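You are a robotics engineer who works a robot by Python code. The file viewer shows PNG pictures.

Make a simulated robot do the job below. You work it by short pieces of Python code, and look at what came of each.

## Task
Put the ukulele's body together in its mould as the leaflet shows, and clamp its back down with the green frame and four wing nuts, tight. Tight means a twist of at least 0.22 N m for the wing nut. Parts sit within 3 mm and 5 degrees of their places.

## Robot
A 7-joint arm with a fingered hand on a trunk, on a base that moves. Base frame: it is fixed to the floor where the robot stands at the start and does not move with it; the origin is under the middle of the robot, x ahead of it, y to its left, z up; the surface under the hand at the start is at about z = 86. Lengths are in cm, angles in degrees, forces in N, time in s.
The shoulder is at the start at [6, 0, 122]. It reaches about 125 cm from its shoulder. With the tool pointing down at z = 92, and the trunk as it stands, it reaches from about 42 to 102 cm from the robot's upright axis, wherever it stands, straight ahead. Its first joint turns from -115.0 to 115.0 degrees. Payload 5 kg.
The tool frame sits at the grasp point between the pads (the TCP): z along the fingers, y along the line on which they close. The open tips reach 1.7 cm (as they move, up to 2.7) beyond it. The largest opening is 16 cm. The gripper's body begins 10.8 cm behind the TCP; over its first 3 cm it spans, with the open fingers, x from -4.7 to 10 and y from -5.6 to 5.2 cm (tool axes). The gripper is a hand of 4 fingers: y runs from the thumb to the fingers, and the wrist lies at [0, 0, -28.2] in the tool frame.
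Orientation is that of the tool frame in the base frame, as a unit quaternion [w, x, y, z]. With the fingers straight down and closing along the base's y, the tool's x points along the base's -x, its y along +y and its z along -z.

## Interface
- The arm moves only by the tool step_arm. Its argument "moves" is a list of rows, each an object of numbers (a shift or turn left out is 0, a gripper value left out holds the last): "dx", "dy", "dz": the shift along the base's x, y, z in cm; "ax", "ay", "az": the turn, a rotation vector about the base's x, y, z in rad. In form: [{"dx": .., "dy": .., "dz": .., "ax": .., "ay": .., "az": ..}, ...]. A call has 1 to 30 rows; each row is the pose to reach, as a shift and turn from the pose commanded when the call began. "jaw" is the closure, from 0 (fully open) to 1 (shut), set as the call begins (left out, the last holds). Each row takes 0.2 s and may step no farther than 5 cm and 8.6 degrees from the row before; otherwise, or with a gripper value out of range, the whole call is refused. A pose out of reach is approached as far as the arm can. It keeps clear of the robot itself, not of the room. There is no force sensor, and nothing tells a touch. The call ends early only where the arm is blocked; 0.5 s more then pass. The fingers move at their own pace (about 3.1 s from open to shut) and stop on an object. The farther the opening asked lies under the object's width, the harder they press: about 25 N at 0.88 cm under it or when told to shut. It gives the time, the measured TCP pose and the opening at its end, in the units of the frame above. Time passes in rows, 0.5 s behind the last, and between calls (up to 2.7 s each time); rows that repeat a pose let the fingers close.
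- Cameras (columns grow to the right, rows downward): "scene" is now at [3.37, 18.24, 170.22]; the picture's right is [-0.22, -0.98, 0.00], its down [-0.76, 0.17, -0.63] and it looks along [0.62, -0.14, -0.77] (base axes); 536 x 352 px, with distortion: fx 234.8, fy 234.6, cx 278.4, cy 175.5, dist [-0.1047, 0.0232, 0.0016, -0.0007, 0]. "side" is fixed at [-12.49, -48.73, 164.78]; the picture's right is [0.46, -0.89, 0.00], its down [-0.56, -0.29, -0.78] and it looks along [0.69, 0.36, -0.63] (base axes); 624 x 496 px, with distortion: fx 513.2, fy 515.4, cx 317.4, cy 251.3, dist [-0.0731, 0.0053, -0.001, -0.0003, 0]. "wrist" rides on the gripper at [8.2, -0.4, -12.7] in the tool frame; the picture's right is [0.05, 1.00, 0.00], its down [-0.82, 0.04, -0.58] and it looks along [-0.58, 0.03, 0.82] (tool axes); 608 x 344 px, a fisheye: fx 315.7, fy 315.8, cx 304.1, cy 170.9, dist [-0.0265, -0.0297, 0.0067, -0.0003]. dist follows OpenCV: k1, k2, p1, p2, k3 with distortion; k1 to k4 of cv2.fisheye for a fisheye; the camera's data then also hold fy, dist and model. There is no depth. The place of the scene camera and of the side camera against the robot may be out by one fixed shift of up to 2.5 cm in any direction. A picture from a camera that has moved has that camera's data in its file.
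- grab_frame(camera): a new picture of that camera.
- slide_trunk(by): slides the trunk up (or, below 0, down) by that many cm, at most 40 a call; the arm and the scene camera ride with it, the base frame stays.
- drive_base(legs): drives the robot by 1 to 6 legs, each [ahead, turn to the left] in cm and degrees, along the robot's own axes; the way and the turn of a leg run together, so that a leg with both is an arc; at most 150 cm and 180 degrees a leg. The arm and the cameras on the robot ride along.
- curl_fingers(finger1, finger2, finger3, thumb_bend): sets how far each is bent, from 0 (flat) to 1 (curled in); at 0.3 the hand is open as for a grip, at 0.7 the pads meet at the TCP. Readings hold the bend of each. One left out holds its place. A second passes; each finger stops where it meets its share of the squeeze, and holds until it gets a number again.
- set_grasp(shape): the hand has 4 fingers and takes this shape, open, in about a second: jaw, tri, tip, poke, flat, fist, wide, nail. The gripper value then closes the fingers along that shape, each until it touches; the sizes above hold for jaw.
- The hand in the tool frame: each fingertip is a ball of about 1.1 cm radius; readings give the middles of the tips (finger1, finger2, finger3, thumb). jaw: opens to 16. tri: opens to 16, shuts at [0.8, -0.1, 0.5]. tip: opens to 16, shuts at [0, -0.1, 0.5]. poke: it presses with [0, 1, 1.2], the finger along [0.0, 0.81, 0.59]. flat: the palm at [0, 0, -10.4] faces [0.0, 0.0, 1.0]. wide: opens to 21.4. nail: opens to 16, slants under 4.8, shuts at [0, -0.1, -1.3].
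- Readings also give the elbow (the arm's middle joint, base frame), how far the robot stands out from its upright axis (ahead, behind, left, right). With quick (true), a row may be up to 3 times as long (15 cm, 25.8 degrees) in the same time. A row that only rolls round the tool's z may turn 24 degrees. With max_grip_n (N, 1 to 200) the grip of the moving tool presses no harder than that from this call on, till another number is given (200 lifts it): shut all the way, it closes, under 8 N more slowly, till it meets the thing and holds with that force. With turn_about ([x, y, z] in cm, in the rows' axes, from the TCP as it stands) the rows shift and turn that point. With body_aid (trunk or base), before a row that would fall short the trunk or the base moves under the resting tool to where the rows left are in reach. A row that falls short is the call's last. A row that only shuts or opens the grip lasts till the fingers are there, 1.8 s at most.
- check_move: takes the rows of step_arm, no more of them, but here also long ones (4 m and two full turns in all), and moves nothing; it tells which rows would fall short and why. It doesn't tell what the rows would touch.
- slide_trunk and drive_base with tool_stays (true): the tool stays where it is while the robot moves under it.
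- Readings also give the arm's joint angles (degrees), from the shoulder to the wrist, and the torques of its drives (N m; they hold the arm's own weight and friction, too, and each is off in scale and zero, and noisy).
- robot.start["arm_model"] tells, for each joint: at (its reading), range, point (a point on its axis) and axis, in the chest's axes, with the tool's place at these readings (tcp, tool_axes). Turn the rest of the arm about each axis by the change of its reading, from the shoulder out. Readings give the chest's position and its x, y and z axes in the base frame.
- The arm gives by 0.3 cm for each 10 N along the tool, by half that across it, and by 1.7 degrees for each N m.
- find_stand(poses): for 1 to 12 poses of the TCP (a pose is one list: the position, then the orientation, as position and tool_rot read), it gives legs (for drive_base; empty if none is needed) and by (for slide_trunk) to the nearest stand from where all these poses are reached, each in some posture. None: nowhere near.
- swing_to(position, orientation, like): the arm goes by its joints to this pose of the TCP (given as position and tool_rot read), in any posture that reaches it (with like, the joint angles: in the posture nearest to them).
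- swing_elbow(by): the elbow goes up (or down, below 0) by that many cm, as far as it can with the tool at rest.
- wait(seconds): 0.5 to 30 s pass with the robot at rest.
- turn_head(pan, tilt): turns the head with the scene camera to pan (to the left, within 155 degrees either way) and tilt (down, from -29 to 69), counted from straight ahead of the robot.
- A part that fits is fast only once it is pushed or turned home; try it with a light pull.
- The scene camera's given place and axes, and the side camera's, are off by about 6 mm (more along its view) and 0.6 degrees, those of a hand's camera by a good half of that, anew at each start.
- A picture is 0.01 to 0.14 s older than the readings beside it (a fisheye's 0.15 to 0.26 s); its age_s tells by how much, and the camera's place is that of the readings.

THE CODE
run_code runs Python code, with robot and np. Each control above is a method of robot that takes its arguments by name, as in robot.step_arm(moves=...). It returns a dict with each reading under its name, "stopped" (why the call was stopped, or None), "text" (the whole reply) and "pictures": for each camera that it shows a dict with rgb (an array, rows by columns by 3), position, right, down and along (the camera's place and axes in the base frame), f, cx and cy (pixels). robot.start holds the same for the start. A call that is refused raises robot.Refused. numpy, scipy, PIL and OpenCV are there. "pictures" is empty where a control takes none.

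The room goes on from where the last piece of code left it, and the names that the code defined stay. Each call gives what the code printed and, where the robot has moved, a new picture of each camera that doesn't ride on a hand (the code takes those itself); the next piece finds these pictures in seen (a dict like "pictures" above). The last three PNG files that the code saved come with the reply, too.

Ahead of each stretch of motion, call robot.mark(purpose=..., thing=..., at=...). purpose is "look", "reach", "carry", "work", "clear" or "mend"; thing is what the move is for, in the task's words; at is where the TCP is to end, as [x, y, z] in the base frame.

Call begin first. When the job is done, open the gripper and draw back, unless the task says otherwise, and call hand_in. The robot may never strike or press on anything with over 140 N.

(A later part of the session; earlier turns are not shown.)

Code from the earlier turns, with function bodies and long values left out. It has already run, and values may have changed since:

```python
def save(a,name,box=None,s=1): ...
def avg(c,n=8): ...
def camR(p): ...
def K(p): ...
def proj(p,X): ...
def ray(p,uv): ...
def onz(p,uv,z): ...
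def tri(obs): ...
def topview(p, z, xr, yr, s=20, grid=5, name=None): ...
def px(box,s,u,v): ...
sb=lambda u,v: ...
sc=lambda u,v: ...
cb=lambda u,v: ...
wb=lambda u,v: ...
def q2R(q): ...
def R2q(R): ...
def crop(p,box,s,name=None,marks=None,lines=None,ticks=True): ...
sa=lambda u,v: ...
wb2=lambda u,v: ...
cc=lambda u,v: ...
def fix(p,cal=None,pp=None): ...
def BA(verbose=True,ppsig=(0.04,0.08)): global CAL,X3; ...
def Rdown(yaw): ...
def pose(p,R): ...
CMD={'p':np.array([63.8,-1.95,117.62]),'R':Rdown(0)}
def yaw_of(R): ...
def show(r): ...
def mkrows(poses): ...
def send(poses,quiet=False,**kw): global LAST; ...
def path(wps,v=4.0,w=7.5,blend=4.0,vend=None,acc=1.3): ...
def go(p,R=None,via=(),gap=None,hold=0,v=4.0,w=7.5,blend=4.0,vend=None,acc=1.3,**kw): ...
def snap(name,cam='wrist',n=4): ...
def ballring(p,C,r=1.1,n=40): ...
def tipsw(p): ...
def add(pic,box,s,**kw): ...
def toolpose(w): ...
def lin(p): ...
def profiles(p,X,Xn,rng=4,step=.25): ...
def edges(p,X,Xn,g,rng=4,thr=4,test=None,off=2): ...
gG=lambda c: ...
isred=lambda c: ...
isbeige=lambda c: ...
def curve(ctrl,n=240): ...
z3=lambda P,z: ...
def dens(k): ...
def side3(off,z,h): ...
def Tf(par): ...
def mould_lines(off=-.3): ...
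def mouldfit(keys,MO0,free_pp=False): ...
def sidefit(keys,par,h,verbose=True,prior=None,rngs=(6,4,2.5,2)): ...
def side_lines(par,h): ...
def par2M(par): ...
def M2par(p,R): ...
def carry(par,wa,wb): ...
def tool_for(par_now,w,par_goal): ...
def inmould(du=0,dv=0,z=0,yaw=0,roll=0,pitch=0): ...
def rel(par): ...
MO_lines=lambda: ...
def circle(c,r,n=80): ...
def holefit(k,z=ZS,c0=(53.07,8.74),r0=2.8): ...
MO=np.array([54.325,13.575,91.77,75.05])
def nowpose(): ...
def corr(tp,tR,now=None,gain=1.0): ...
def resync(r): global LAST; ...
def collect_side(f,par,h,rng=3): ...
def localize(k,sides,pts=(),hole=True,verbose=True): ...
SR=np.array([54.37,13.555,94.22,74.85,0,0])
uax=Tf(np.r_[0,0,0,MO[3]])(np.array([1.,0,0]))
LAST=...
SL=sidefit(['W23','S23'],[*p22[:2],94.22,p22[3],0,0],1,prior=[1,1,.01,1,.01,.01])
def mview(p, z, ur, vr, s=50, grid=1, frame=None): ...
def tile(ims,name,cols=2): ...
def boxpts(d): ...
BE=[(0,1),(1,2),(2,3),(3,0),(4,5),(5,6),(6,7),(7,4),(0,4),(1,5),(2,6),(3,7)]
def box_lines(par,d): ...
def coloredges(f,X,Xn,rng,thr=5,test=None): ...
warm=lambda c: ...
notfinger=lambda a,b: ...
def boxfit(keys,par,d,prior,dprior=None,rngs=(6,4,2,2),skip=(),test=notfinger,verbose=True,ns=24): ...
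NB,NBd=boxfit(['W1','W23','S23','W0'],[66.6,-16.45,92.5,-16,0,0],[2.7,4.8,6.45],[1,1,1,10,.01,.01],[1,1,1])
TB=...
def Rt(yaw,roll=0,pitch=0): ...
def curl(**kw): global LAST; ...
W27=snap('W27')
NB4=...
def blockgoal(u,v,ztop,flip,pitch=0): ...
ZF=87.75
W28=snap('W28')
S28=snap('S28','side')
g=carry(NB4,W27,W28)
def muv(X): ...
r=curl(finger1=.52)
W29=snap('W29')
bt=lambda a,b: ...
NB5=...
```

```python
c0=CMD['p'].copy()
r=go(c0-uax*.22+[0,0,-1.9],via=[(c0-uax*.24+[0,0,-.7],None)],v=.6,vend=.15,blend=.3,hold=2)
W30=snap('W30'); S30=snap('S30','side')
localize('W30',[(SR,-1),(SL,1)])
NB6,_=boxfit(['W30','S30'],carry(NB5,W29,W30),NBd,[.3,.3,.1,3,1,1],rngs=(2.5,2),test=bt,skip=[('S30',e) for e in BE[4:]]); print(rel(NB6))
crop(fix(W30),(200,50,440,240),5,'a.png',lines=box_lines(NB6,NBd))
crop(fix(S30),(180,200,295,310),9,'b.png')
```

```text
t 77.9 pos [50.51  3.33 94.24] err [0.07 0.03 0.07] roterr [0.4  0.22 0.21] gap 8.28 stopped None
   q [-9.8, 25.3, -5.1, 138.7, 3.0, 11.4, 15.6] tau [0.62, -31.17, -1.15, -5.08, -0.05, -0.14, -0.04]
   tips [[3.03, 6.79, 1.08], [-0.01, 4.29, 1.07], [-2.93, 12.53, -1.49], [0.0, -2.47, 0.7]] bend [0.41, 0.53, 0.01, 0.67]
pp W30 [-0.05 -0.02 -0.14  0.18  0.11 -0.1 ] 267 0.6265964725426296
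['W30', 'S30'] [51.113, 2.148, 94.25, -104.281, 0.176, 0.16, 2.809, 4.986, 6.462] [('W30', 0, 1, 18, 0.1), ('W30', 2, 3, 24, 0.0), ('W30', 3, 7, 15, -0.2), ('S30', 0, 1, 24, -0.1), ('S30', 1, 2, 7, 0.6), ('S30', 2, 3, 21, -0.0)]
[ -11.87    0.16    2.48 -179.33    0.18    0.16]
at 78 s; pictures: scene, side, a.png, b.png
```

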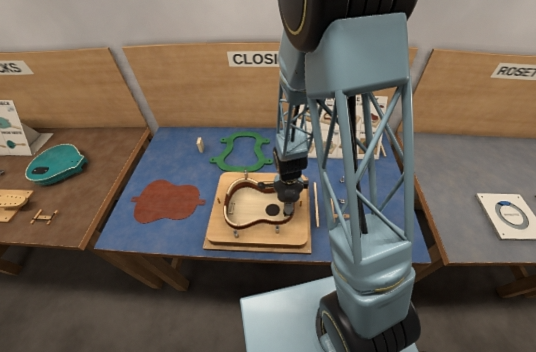

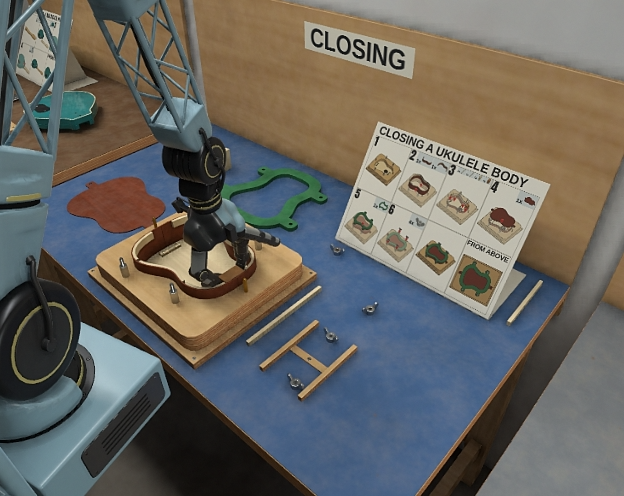

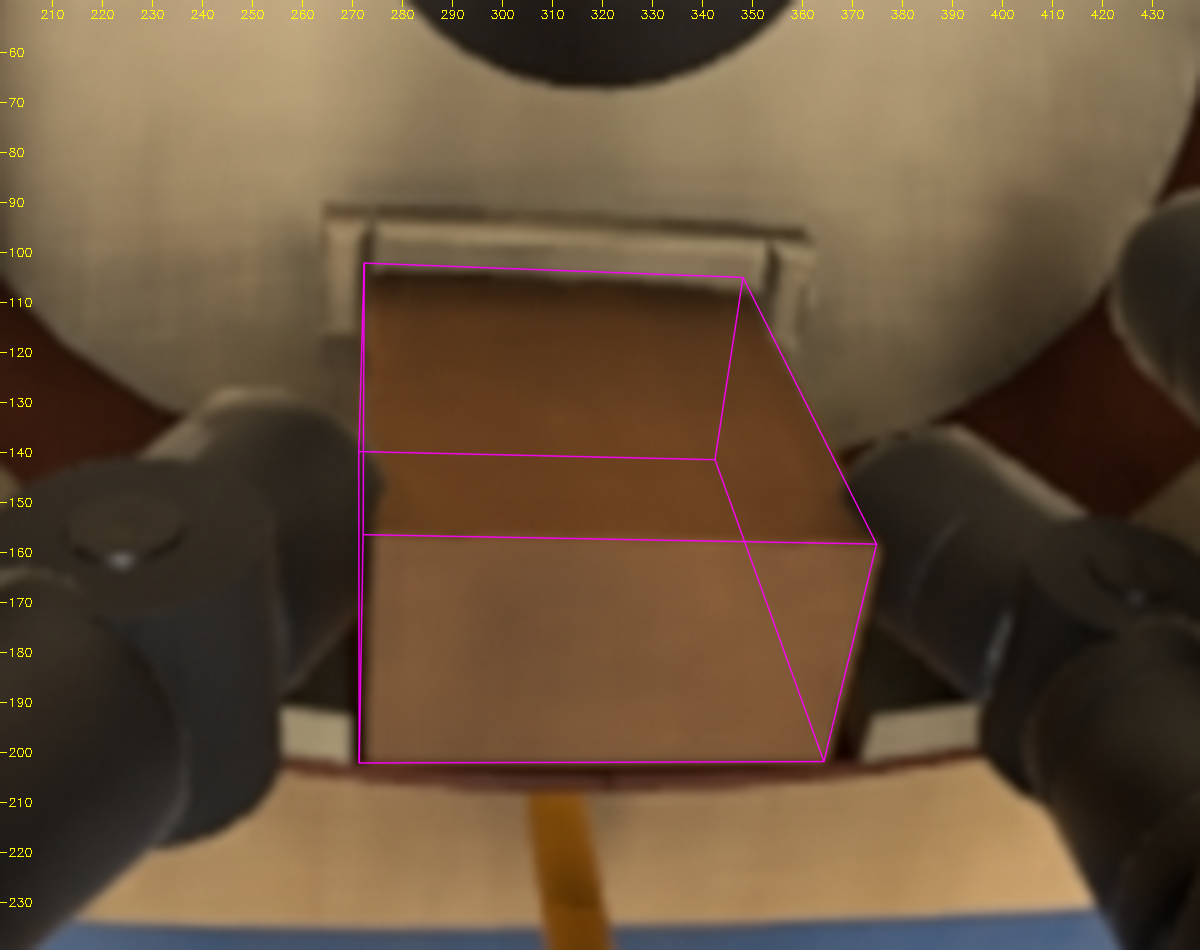

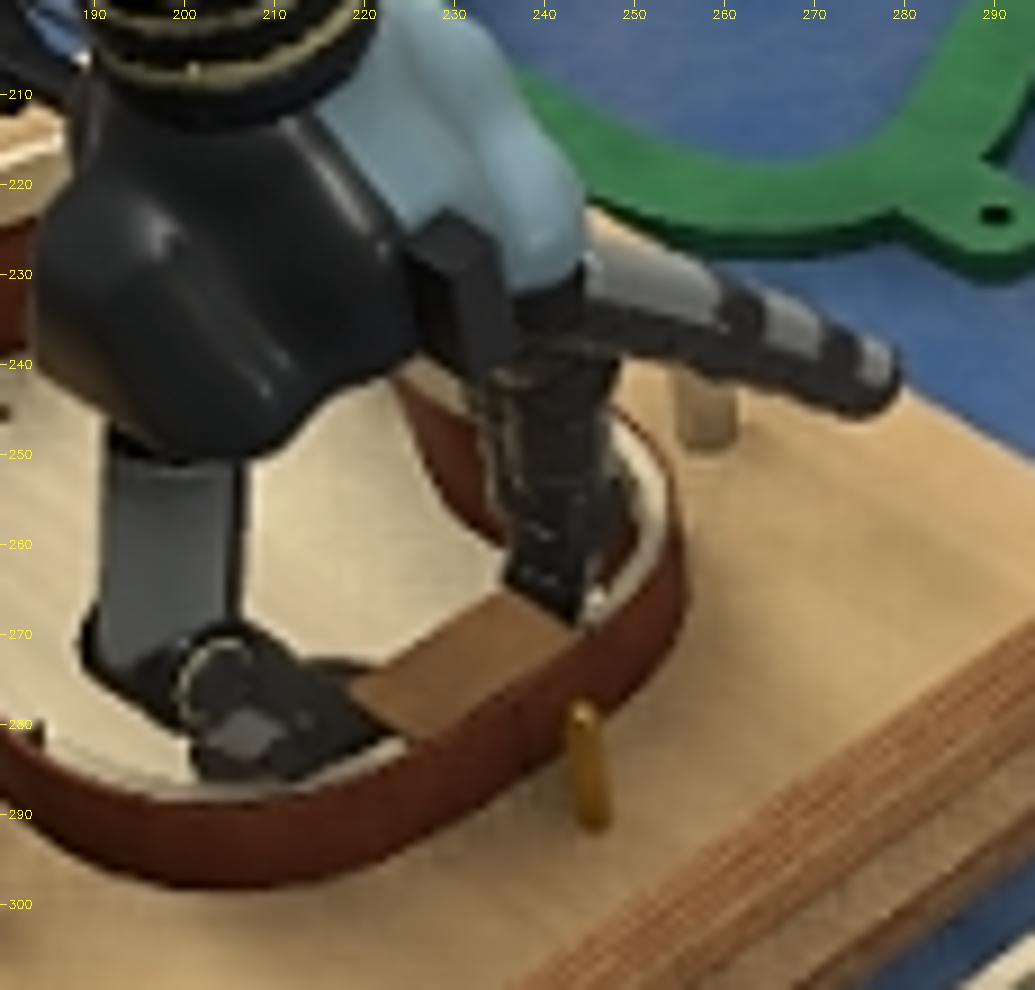

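```python
robot.mark(purpose='clear',thing='neck block',at=[53,8,103])
r=curl(finger2=.49,thumb_bend=.635)
t=np.array(r['fingertips']); print(t[1,1]-t[3,1]-2.2)
if t[1,1]-t[3,1]-2.2>5.4:
    go([55,12,104],Rt(-92),via=[(CMD['p']+uax*.3+[0,0,5.5],CMD['R'])],v=3,blend=2,hold=2)
W31=snap('W31'); S31=snap('S31','side')
crop(fix(W31),(0,0,608,344),2.3,'a.png')
```

```text
t 79.2 pos [50.54  3.33 94.23] err [0.1  0.03 0.06] roterr [ 0.17  0.16 -0.22] gap 7.65 stopped None
   q [-10.1, 25.3, -5.4, 138.7, 3.1, 11.3, 16.0] tau [1.35, -31.31, -0.68, -5.96, -0.22, -0.04, -0.1]
   tips [[3.01, 5.56, 0.84], [0.05, 4.99, 1.13], [-2.93, 12.53, -1.49], [-0.03, -3.1, 0.8]] bend [0.47, 0.5, 0.01, 0.65]
5.89
t 81.4 pos [ 54.98  12.02 103.94] err [-0.02  0.02 -0.06] roterr [ 0.16  0.16 -0.11] gap 6.47 stopped None
   q [-15.6, 19.5, -2.5, 126.1, 1.9, 34.7, 14.1] tau [1.29, -33.02, 0.37, -10.84, 0.12, -0.18, 0.05]
   tips [[3.01, 4.64, 0.64], [-0.02, 5.24, 0.62], [-2.93, 12.53, -1.49], [0.01, -2.71, 0.45]] bend [0.52, 0.49, 0.01, 0.63]
at 81 s; pictures: scene, side, a.png
```

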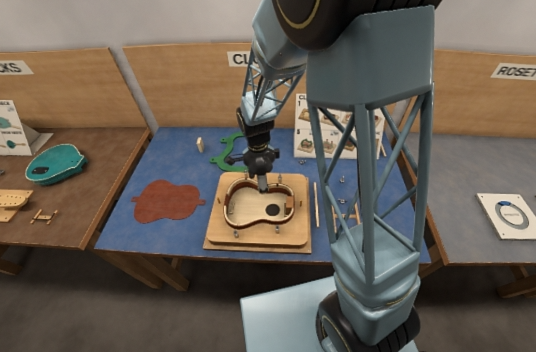

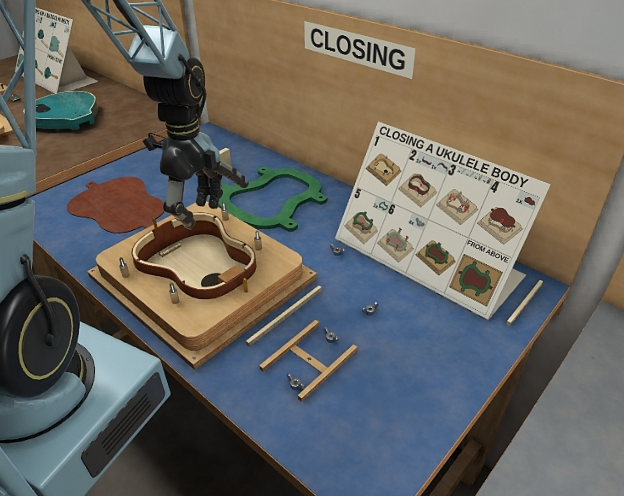

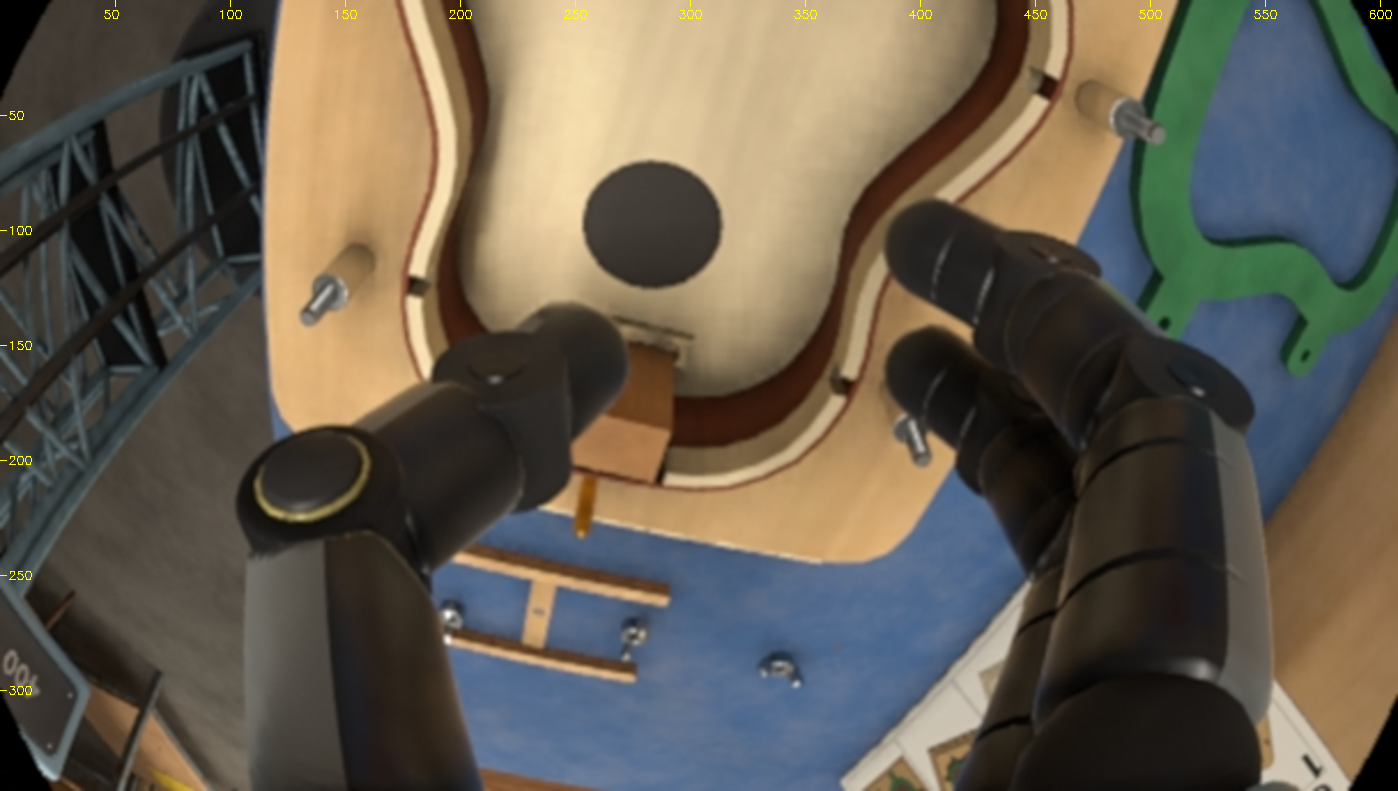

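```python
gT=Tf(TB)(np.array([.42,0,0]))
for pit in (14,18,22,26):
    R=Rt(-100.1,-1.9,pit); P=np.array([gT[0],gT[1],91.9])-R@[0,-.15,.46]
    print(pit,P,np.linalg.norm(P+R@[0,0,-28.2]-[6.06,-.1,122.05]),robot.check_move(moves=mkrows([(P+[0,0,4],R),(P,R)]))['text'][:150])
```

```text
14 [97.4  37.39 92.35] 94.49075741718222 every row is in reach
fingertips at the last pose, as now bent (base frame): [[102.5, 39.6, 92.5], [102.6, 36.7, 91.8], [109.1, 32.0, 93.5], [94.8, 38
18 [97.4  37.36 92.34] 93.59902862260626 every row is in reach
fingertips at the last pose, as now bent (base frame): [[102.4, 39.6, 92.7], [102.6, 36.7, 91.8], [109.1, 31.9, 93.2], [94.8, 38
22 [97.39 37.33 92.33] 92.77050364284509 every row is in reach
fingertips at the last pose, as now bent (base frame): [[102.4, 39.5, 92.9], [102.6, 36.7, 91.8], [109.1, 31.9, 93.0], [94.8, 38
26 [97.39 37.31 92.32] 92.0109780257717 every row is in reach
fingertips at the last pose, as now bent (base frame): [[102.4, 39.5, 93.1], [102.6, 36.7, 91.8], [109.1, 31.8, 92.7], [94.8, 38
at 81 s; pictures: scene, side
```

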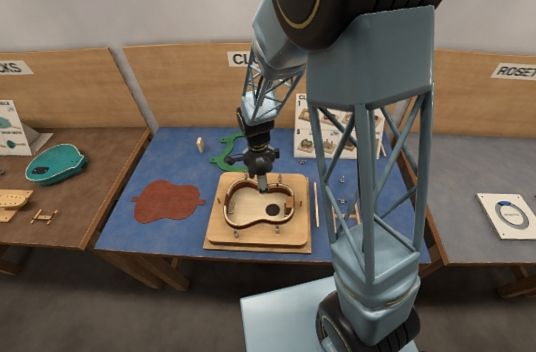

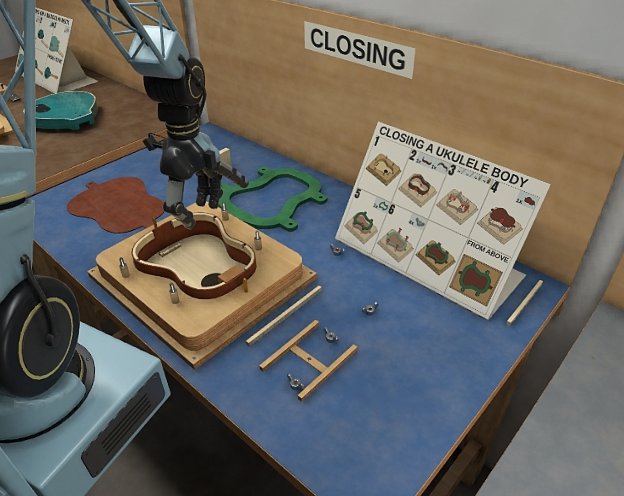

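```python
robot.mark(purpose='reach',thing='tail block',at=[97.4,37.35,92.5])
R=Rt(-100.1,-1.9,17); P=np.array([gT[0],gT[1],92.05])-R@[0,-.15,.46]
go(P+[0,0,3.3],R,via=[(P+[-6,-3,8],R)],gap=6.4,hold=2,blend=3)
W32=snap('W32'); S32=snap('S32','side')
lt=lambda a,b:(warm(a)|warm(b))&(a.max(-1)>60)&(b.max(-1)>60)
TBd=np.array([1.52,4.2,6.46])
TB2,_=boxfit(['W32'],TB,TBd,[1,1,.02,10,.01,.01],test=lt); print(TB2)
crop(fix(W32),(0,0,608,344),2.3,'a.png',lines=box_lines(TB2,TBd)+[(ballring(fix(W32),c),(0,255,255)) for c in tipsw(W32)])
p,Rb=par2M(TB2); tp_,tR_=toolpose(W32); print((tp_+W32['tips']@tR_.T-p)@Rb)
```

```text
t 85.1 pos [97.54 37.22 95.69] err [ 0.14 -0.15 -0.1 ] roterr [-0.19 -0.04  0.12] gap 6.36 stopped None
   q [-17.4, 71.7, 2.1, 37.3, 13.6, 61.9, 22.4] tau [0.61, -68.08, 2.3, -18.07, 0.34, -0.48, -0.06]
   tips [[2.93, 12.54, -1.47], [0.01, 4.3, 0.71], [-2.93, 12.53, -1.49], [0.01, -4.47, 0.42]] bend [0.01, 0.54, 0.01, 0.54]
['W32'] [97.276, 37.192, 92.555, 80.803, 0.001, 0.0, 1.52, 4.2, 6.46] [('W32', 0, 1, 24, 0.0), ('W32', 1, 2, 24, 0.2), ('W32', 2, 3, 24, 0.2), ('W32', 3, 0, 24, 0.0), ('W32', 4, 5, 24, 0.2), ('W32', 0, 4, 24, 0.2), ('W32', 1, 5, 24, 0.0)]
[97.28 37.19 92.56 80.8   0.    0.  ]
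[[  2.29 -12.41   5.91]
 [  0.26  -4.24   2.69]
 [ -3.32 -12.37   4.22]
 [  0.31   4.53   2.67]]
at 85 s; pictures: scene, side, a.png
```

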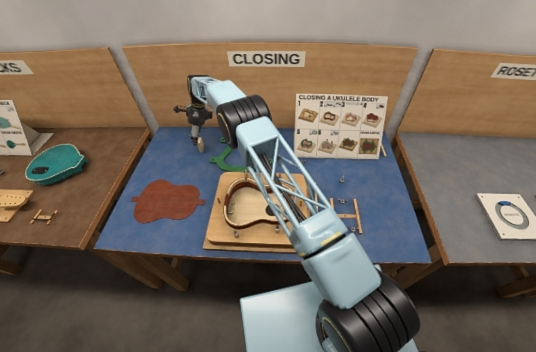

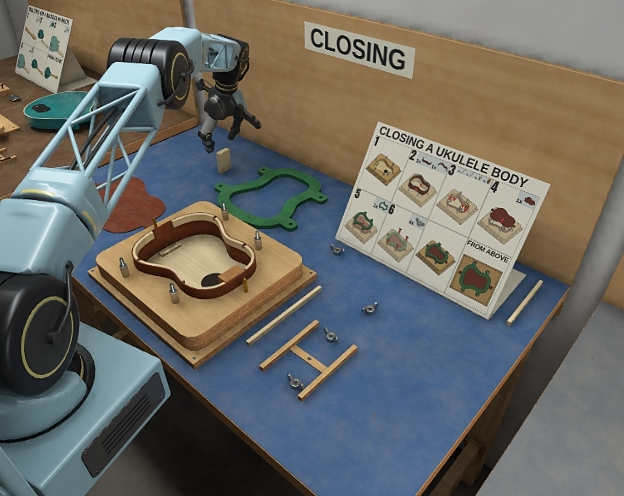

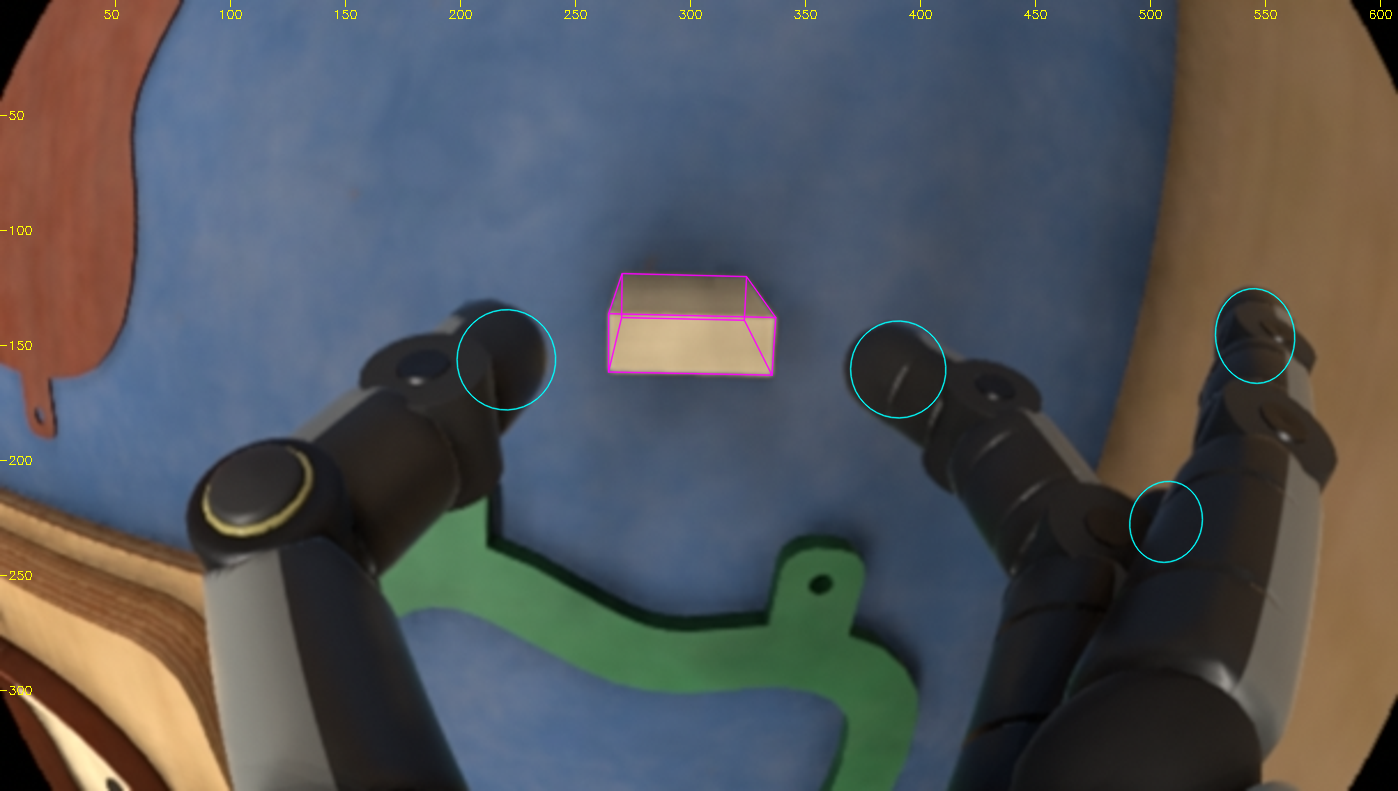

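```python
r=go(CMD['p']+Rb@[.1,-.1,-3.17],Rt(-99.5,-1.9,17),v=1.6,vend=.4,hold=1)
W33=snap('W33'); TB3,_=boxfit(['W33'],TB2,TBd,[1,1,.02,10,.01,.01],test=lt,verbose=False); print(TB3)
p,Rb=par2M(TB3); tp_,tR_=toolpose(W33); q=(tp_+W33['tips']@tR_.T-p)@Rb; print(q)
c=proj(fix(W33),TB3[:3]); print(W33['rgb'][int(c[1]),int(c[0])])
if abs(r['position'][2]-CMD['p'][2])<0.3 and np.linalg.norm(TB3[:2]-TB2[:2])<.3 and .15<q[[1,3],0].mean()<.58 and warm(W33['rgb'][int(c[1]),int(c[0])].astype(float)):
    r=send([(CMD['p'],CMD['R'])],jaw=1.0,max_grip_n=15)
    r=send([(CMD['p'],CMD['R'])]*2)
W34=snap('W34')
crop(fix(W34),(180,60,430,260),5,'a.png',lines=box_lines(TB3,TBd)+[(ballring(fix(W34),c),(0,255,255)) for c in tipsw(W34)])
```

```text
t 86.5 pos [97.53 37.58 92.62] err [ 0.02  0.13 -0.  ] roterr [-0.11 -0.04  0.02] gap 6.36 stopped None
   q [-17.4, 74.1, 2.3, 36.3, 13.5, 60.6, 21.6] tau [0.9, -67.46, 0.89, -17.45, 0.27, -0.37, 0.09]
   tips [[2.93, 12.54, -1.47], [0.01, 4.3, 0.71], [-2.93, 12.53, -1.49], [0.01, -4.47, 0.42]] bend [0.01, 0.54, 0.01, 0.54]
[97.18 37.26 92.54 80.5   0.    0.  ]
[[  2.6  -12.53   2.82]
 [  0.46  -4.39  -0.41]
 [ -3.01 -12.56   1.13]
 [  0.41   4.38  -0.45]]
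[186 164 125]
t 88.4 pos [97.52 37.59 92.6 ] err [ 0.01  0.14 -0.02] roterr [-0.11 -0.04  0.02] gap 3.57 stopped None
   q [-17.4, 74.1, 2.3, 36.3, 13.5, 60.6, 21.6] tau [0.49, -67.76, 1.73, -17.5, 0.33, -0.42, -0.01]
   tips [[3.0, 10.88, -0.32], [0.01, 2.85, 0.6], [-2.99, 10.97, -0.29], [-0.03, -3.12, 0.42]] bend [0.15, 0.61, 0.14, 0.61]
t 89.2 pos [97.52 37.59 92.6 ] err [ 0.01  0.14 -0.02] roterr [-0.11 -0.04  0.02] gap 3.57 stopped None
   q [-17.4, 74.1, 2.3, 36.3, 13.5, 60.6, 21.6] tau [0.17, -68.7, 1.67, -17.1, 0.42, -0.41, -0.08]
   tips [[2.98, 9.73, 0.44], [0.01, 2.85, 0.6], [-3.0, 9.63, 0.45], [-0.03, -3.12, 0.42]] bend [0.25, 0.61, 0.26, 0.61]
at 89 s; pictures: scene, side, a.png
```

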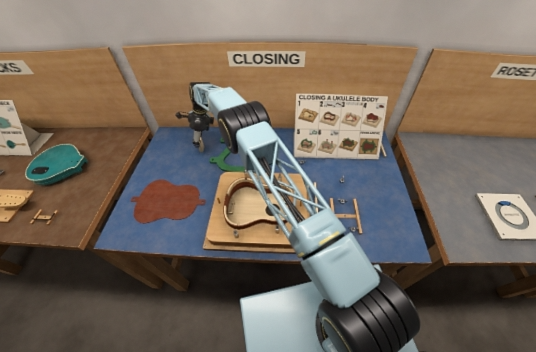

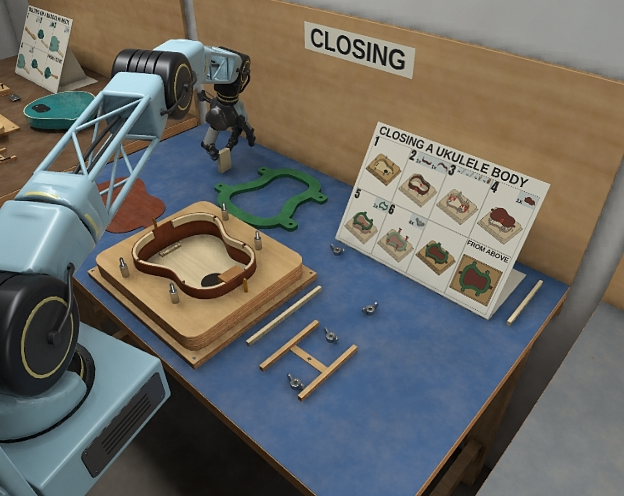

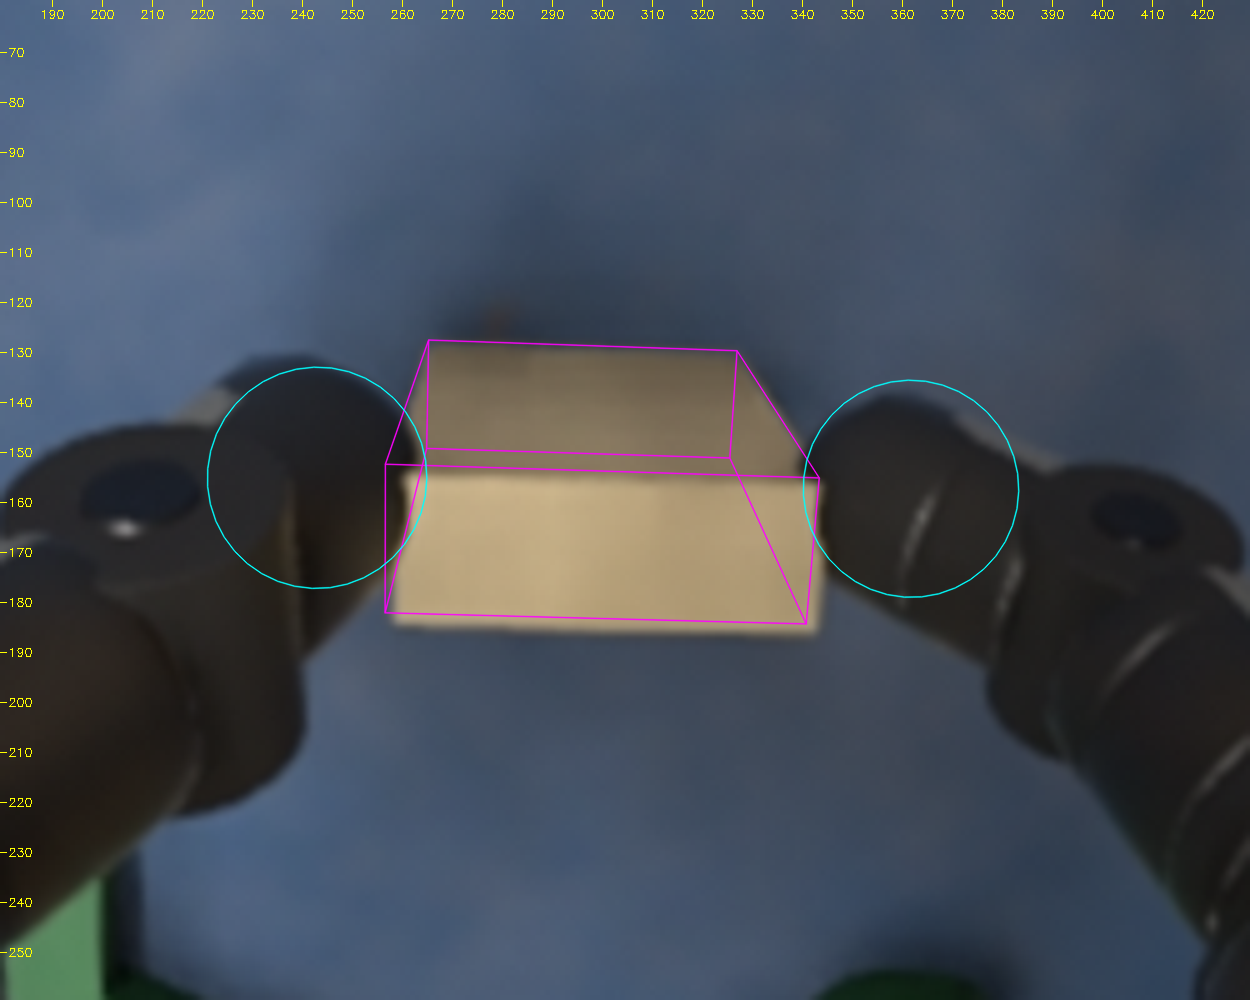

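```python
print(LAST['text'])
print(robot.check_move(moves=[dict(dz=0)])['text'])
```

```text
t: 89.2
position: [97.52, 37.59, 92.6]
tool_rot: [-0.082, 0.753, 0.641, 0.123]
finger_gap: 3.57
shape: tip
bend: [0.25, 0.61, 0.26, 0.61]
fingertips: [[2.98, 9.73, 0.44], [0.01, 2.85, 0.6], [-3.0, 9.63, 0.45], [-0.03, -3.12, 0.42]]
joint angles: [-17.4, 74.1, 2.3, 36.3, 13.5, 60.6, 21.6]
joint torques: [0.17, -68.7, 1.67, -17.1, 0.42, -0.41, -0.08]
elbow: [52.83, 14.96, 131.49]
joints allow a turn about the tool's z of: [160.0, -210.0]
trunk travel left (down, up): [-57.5, 41.5]
robot x, y, heading: [0.16, -0.38, 0.4]
stands out: [109.2, 31.0, 43.3, 35.0]
chest position: [0.11, -0.19, 122.01]
chest axes: [[1.0, 0.0051, -0.0002], [-0.0051, 1.0, -0.0002], [0.0002, 0.0002, 1.0]]
head pan, tilt: [-12.6, 50.7]
every row is in reach
fingertips at the last pose, as now bent (base frame): [[107.5, 38.8, 93.4], [100.3, 37.2, 92.1], [106.6, 33.2, 91.7], [94.5, 38.1, 92.1]]
at 89 s; pictures: scene, side
```

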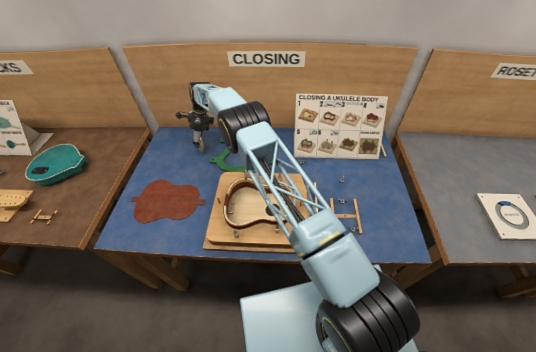

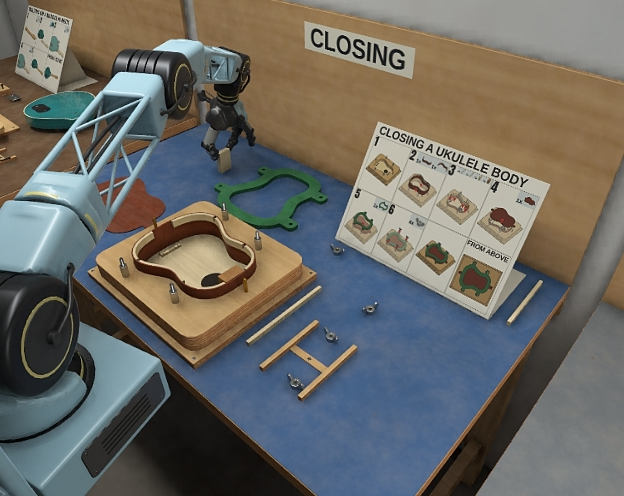

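```python
robot.mark(purpose='carry',thing='tail block',at=[57.4,25.0,94.2])
go([76,30,106],Rt(-15,-1.9,14),via=[(CMD['p']+[-.5,-.3,5],CMD['R'])],v=3.5,blend=2.5,hold=2)
W35=snap('W35'); S35=snap('S35','side')
g=carry(TB3,W34,W35)
TB4,_=boxfit(['W35'],g,TBd,[.3,.3,.1,3,3,5],test=lambda a,b:(warm(a)|warm(b))&(a.max(-1)>60)&(b.max(-1)>60),rngs=(5,3,2))
tile([crop(fix(W35),(200,70,420,240),4,lines=box_lines(TB4,TBd)),crop(fix(S35),(150,100,250,200),6,lines=box_lines(TB4,TBd))],'a.png')
```

```text
t 92.9 pos [ 75.89  30.09 105.81] err [-0.11  0.09 -0.19] roterr [-0.24  0.19 -0.02] gap 3.57 stopped None
   q [-9.0, 47.9, 18.4, 74.2, -4.0, 69.8, -50.4] tau [0.08, -54.79, 4.03, -15.21, 0.32, 0.44, 0.02]
   tips [[2.98, 9.73, 0.44], [0.01, 2.85, 0.6], [-3.01, 9.35, 0.57], [-0.03, -3.12, 0.42]] bend [0.25, 0.61, 0.27, 0.61]
['W35'] [76.156, 30.025, 105.912, 165.015, 1.363, 2.446, 1.52, 4.2, 6.46] [('W35', 0, 1, 24, 0.1), ('W35', 1, 2, 8, 0.0), ('W35', 2, 3, 24, 0.1), ('W35', 3, 0, 13, -0.1), ('W35', 4, 5, 24, 0.0), ('W35', 0, 4, 11, -0.0), ('W35', 1, 5, 20, 0.0)]
at 93 s; pictures: scene, side, a.png
```

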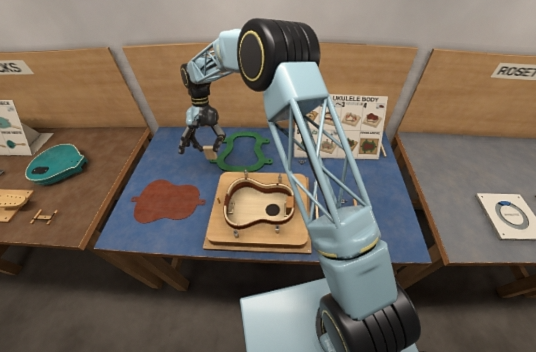

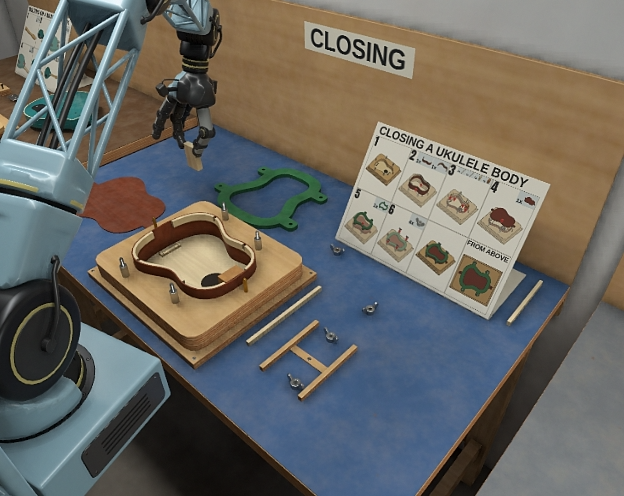

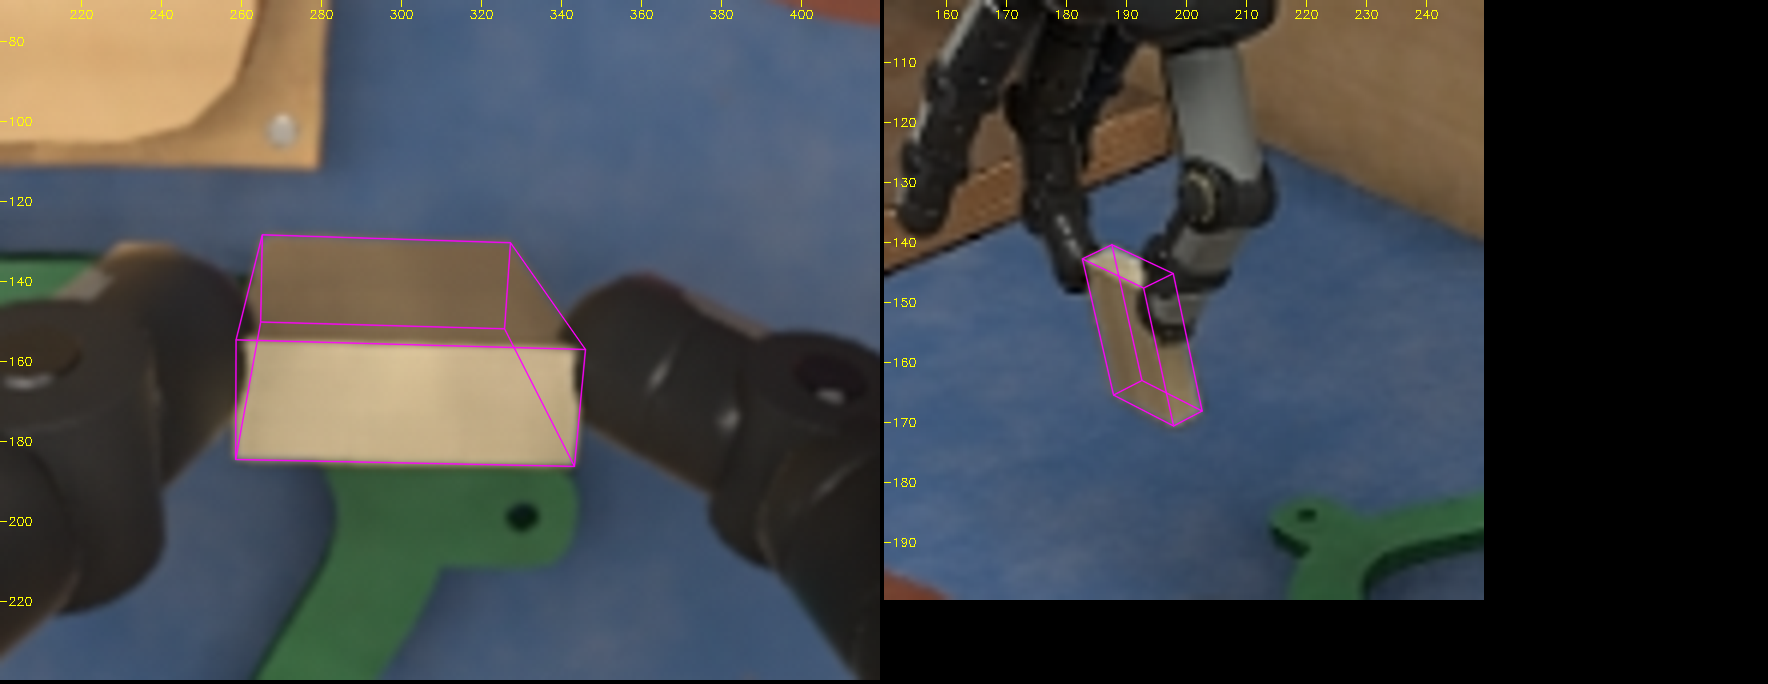

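```python
tp,tR=tool_for(TB4,W35,blockgoal(11.8,0.03,ZF+6.5+2.4,1,pitch=5.5)); print(tp,yaw_of(tR))
txt=robot.check_move(moves=mkrows([(tp+[0,0,6],tR),(tp+[0,0,-2.5],tR)]))['text']; print(txt)
if 'every row' in txt:
    go(tp,tR,via=[(tp-uax*.8+[0,0,8],tR),(tp-uax*.6+[0,0,3],tR)],v=3,vend=.4,blend=2,hold=1)
    r=curl(finger1=0.,finger3=0.)
W36=snap('W36'); S36=snap('S36','side')
localize('W36',[(SR,-1),(SL,1)])
g=carry(TB4,W35,W36)
crop(fix(W36),(180,0,560,280),3.5,'a.png',lines=box_lines(g,TBd)+[(ballring(fix(W36),c),(0,255,255)) for c in tipsw(W36)])
crop(fix(S36),(110,170,230,290),9,'b.png',lines=box_lines(g,TBd))
print(muv(tipsw(W36)))
```

```text
[57.3  24.67 96.56] 75.81110794222384
every row is in reach
fingertips at the last pose, as now bent (base frame): [[47.2, 24.2, 94.7], [54.5, 25.3, 93.6], [48.9, 29.8, 93.5], [60.2, 23.8, 93.5]]
t 97.2 pos [57.56 24.7  96.54] err [ 0.26  0.03 -0.02] roterr [-0.43 -0.07 -0.11] gap 3.57 stopped None
   q [-4.2, 39.8, 31.3, 110.8, -33.8, 50.0, -108.5] tau [0.82, -42.64, 6.61, -9.38, -0.23, 0.4, 0.08]
   tips [[2.98, 9.73, 0.44], [0.01, 2.85, 0.6], [-3.01, 9.35, 0.57], [-0.03, -3.12, 0.42]] bend [0.25, 0.61, 0.27, 0.61]
t 98.2 pos [57.57 24.7  96.56] err [0.27 0.03 0.  ] roterr [-0.43 -0.07 -0.11] gap 13.25 stopped None
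   q [-4.2, 39.8, 31.3, 110.8, -33.8, 50.0, -108.4] tau [0.63, -42.44, 6.62, -9.27, 0.11, 0.51, 0.0]
   tips [[2.98, 11.17, -0.49], [0.01, 2.85, 0.6], [-2.97, 11.61, -0.86], [-0.03, -3.12, 0.42]] bend [0.11, 0.61, 0.1, 0.61]
pp W36 [ 0.05  0.06 -0.21 -0.06  0.16 -0.05] 361 0.36223668279338195
[[ 8.75 10.84 98.19]
 [11.45  2.61 96.12]
 [14.66 11.32 97.39]
 [11.53 -3.36 95.99]]
at 98 s; pictures: scene, side, a.png, b.png
```

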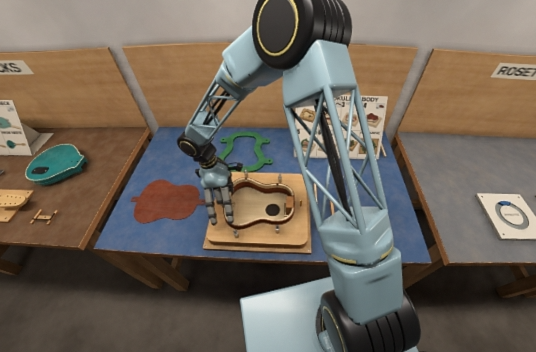

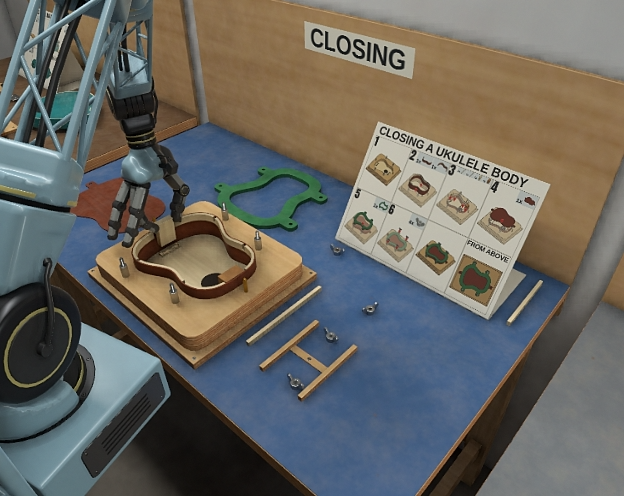

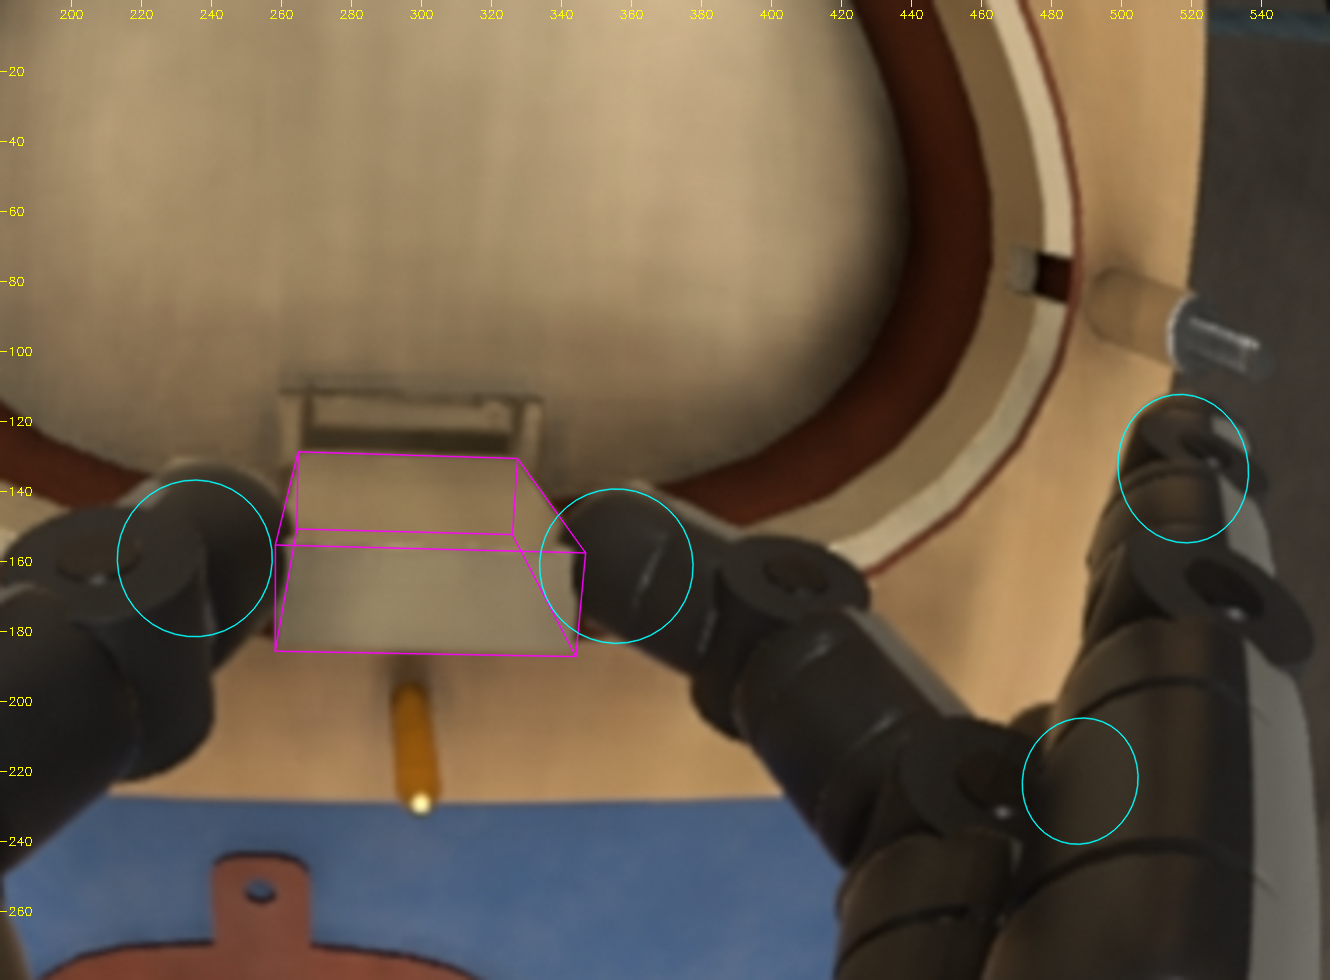

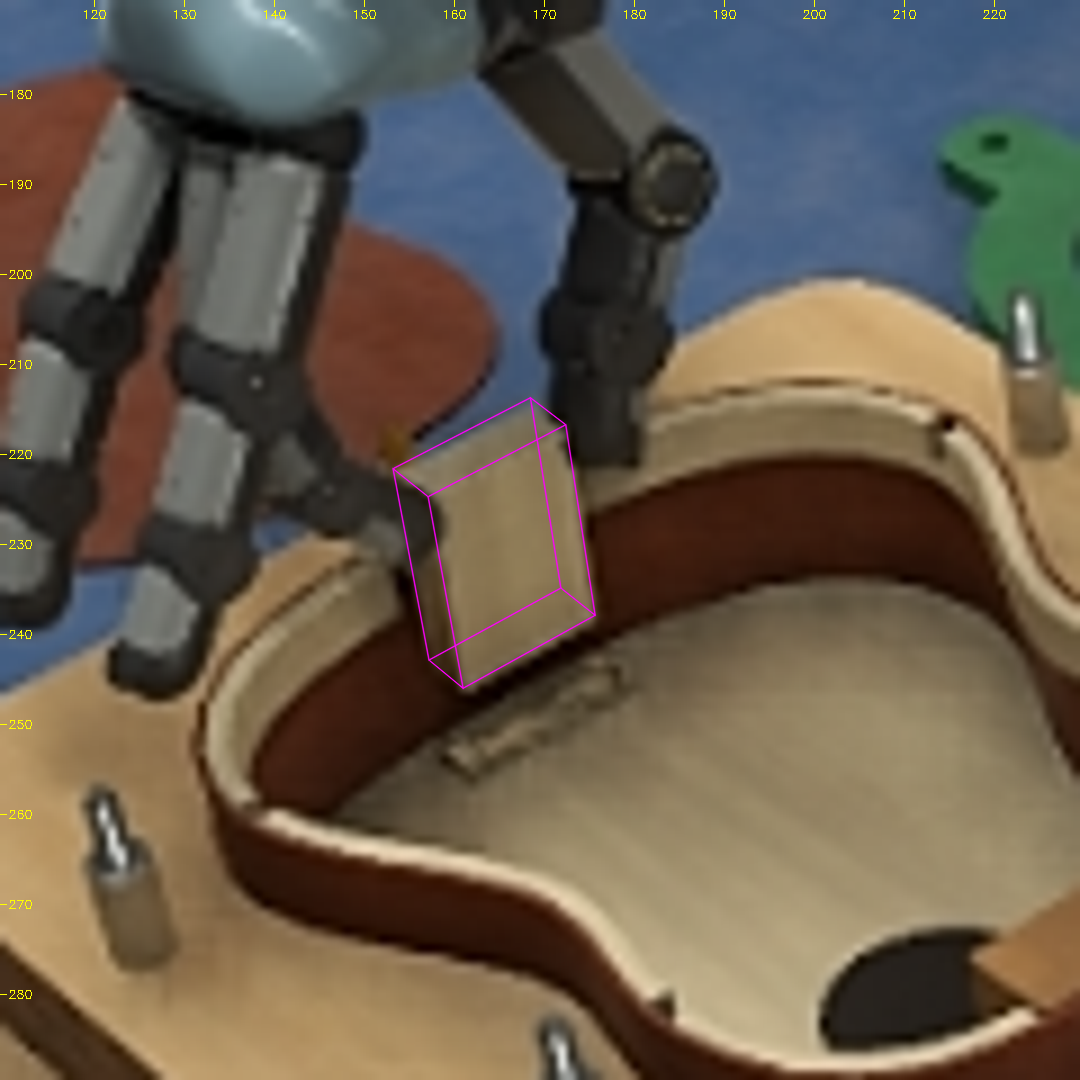

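```python
TB5,_=boxfit(['W36','S36'],g,TBd,[.3,.3,.2,2,1,1],test=lambda a,b:(a.max(-1)>40)&(b.max(-1)>40),rngs=(2,1.5),skip=[('W36',(0,1)),('W36',(1,2)),('W36',(3,0)),('W36',(0,4)),('W36',(1,5))]); print(rel(TB5), rel(g))
print(muv(Tf(TB5)(boxpts(TBd))))
tile([mview(fix(W36),88.2,(9.5,15),(-4.5,4.5),70),mview(fix(W36),87.75,(9.5,15),(-4.5,4.5),70),mview(fix(S36),88.3,(9.5,15),(-4.5,4.5),70),crop(fix(W36),(240,100,370,195),4.8,lines=box_lines(TB5,TBd))],'a.png')
```

```text
['W36', 'S36'] [57.51, 24.987, 96.505, -104.943, -0.521, 5.227, 1.52, 4.2, 6.46] [('W36', 2, 3, 24, -0.0), ('W36', 4, 5, 24, -0.0), ('S36', 0, 1, 23, 0.0), ('S36', 1, 2, 24, -0.0), ('S36', 2, 3, 22, -0.1), ('S36', 5, 6, 8, 0.0), ('S36', 0, 4, 20, 0.0), ('S36', 1, 5, 22, 0.2), ('S36', 2, 6, 18, -0.2)]
[  11.85   -0.13    4.74 -179.99   -0.52    5.23] [ 11.84  -0.07   4.89 179.87   0.08   5.25]
[[11.09 -2.23 96.42]
 [11.09  1.97 96.46]
 [12.6   1.97 96.59]
 [12.61 -2.23 96.56]
 [11.68 -2.17 89.98]
 [11.68  2.03 90.02]
 [13.19  2.03 90.16]
 [13.19 -2.17 90.12]]
at 98 s; pictures: a.png
```

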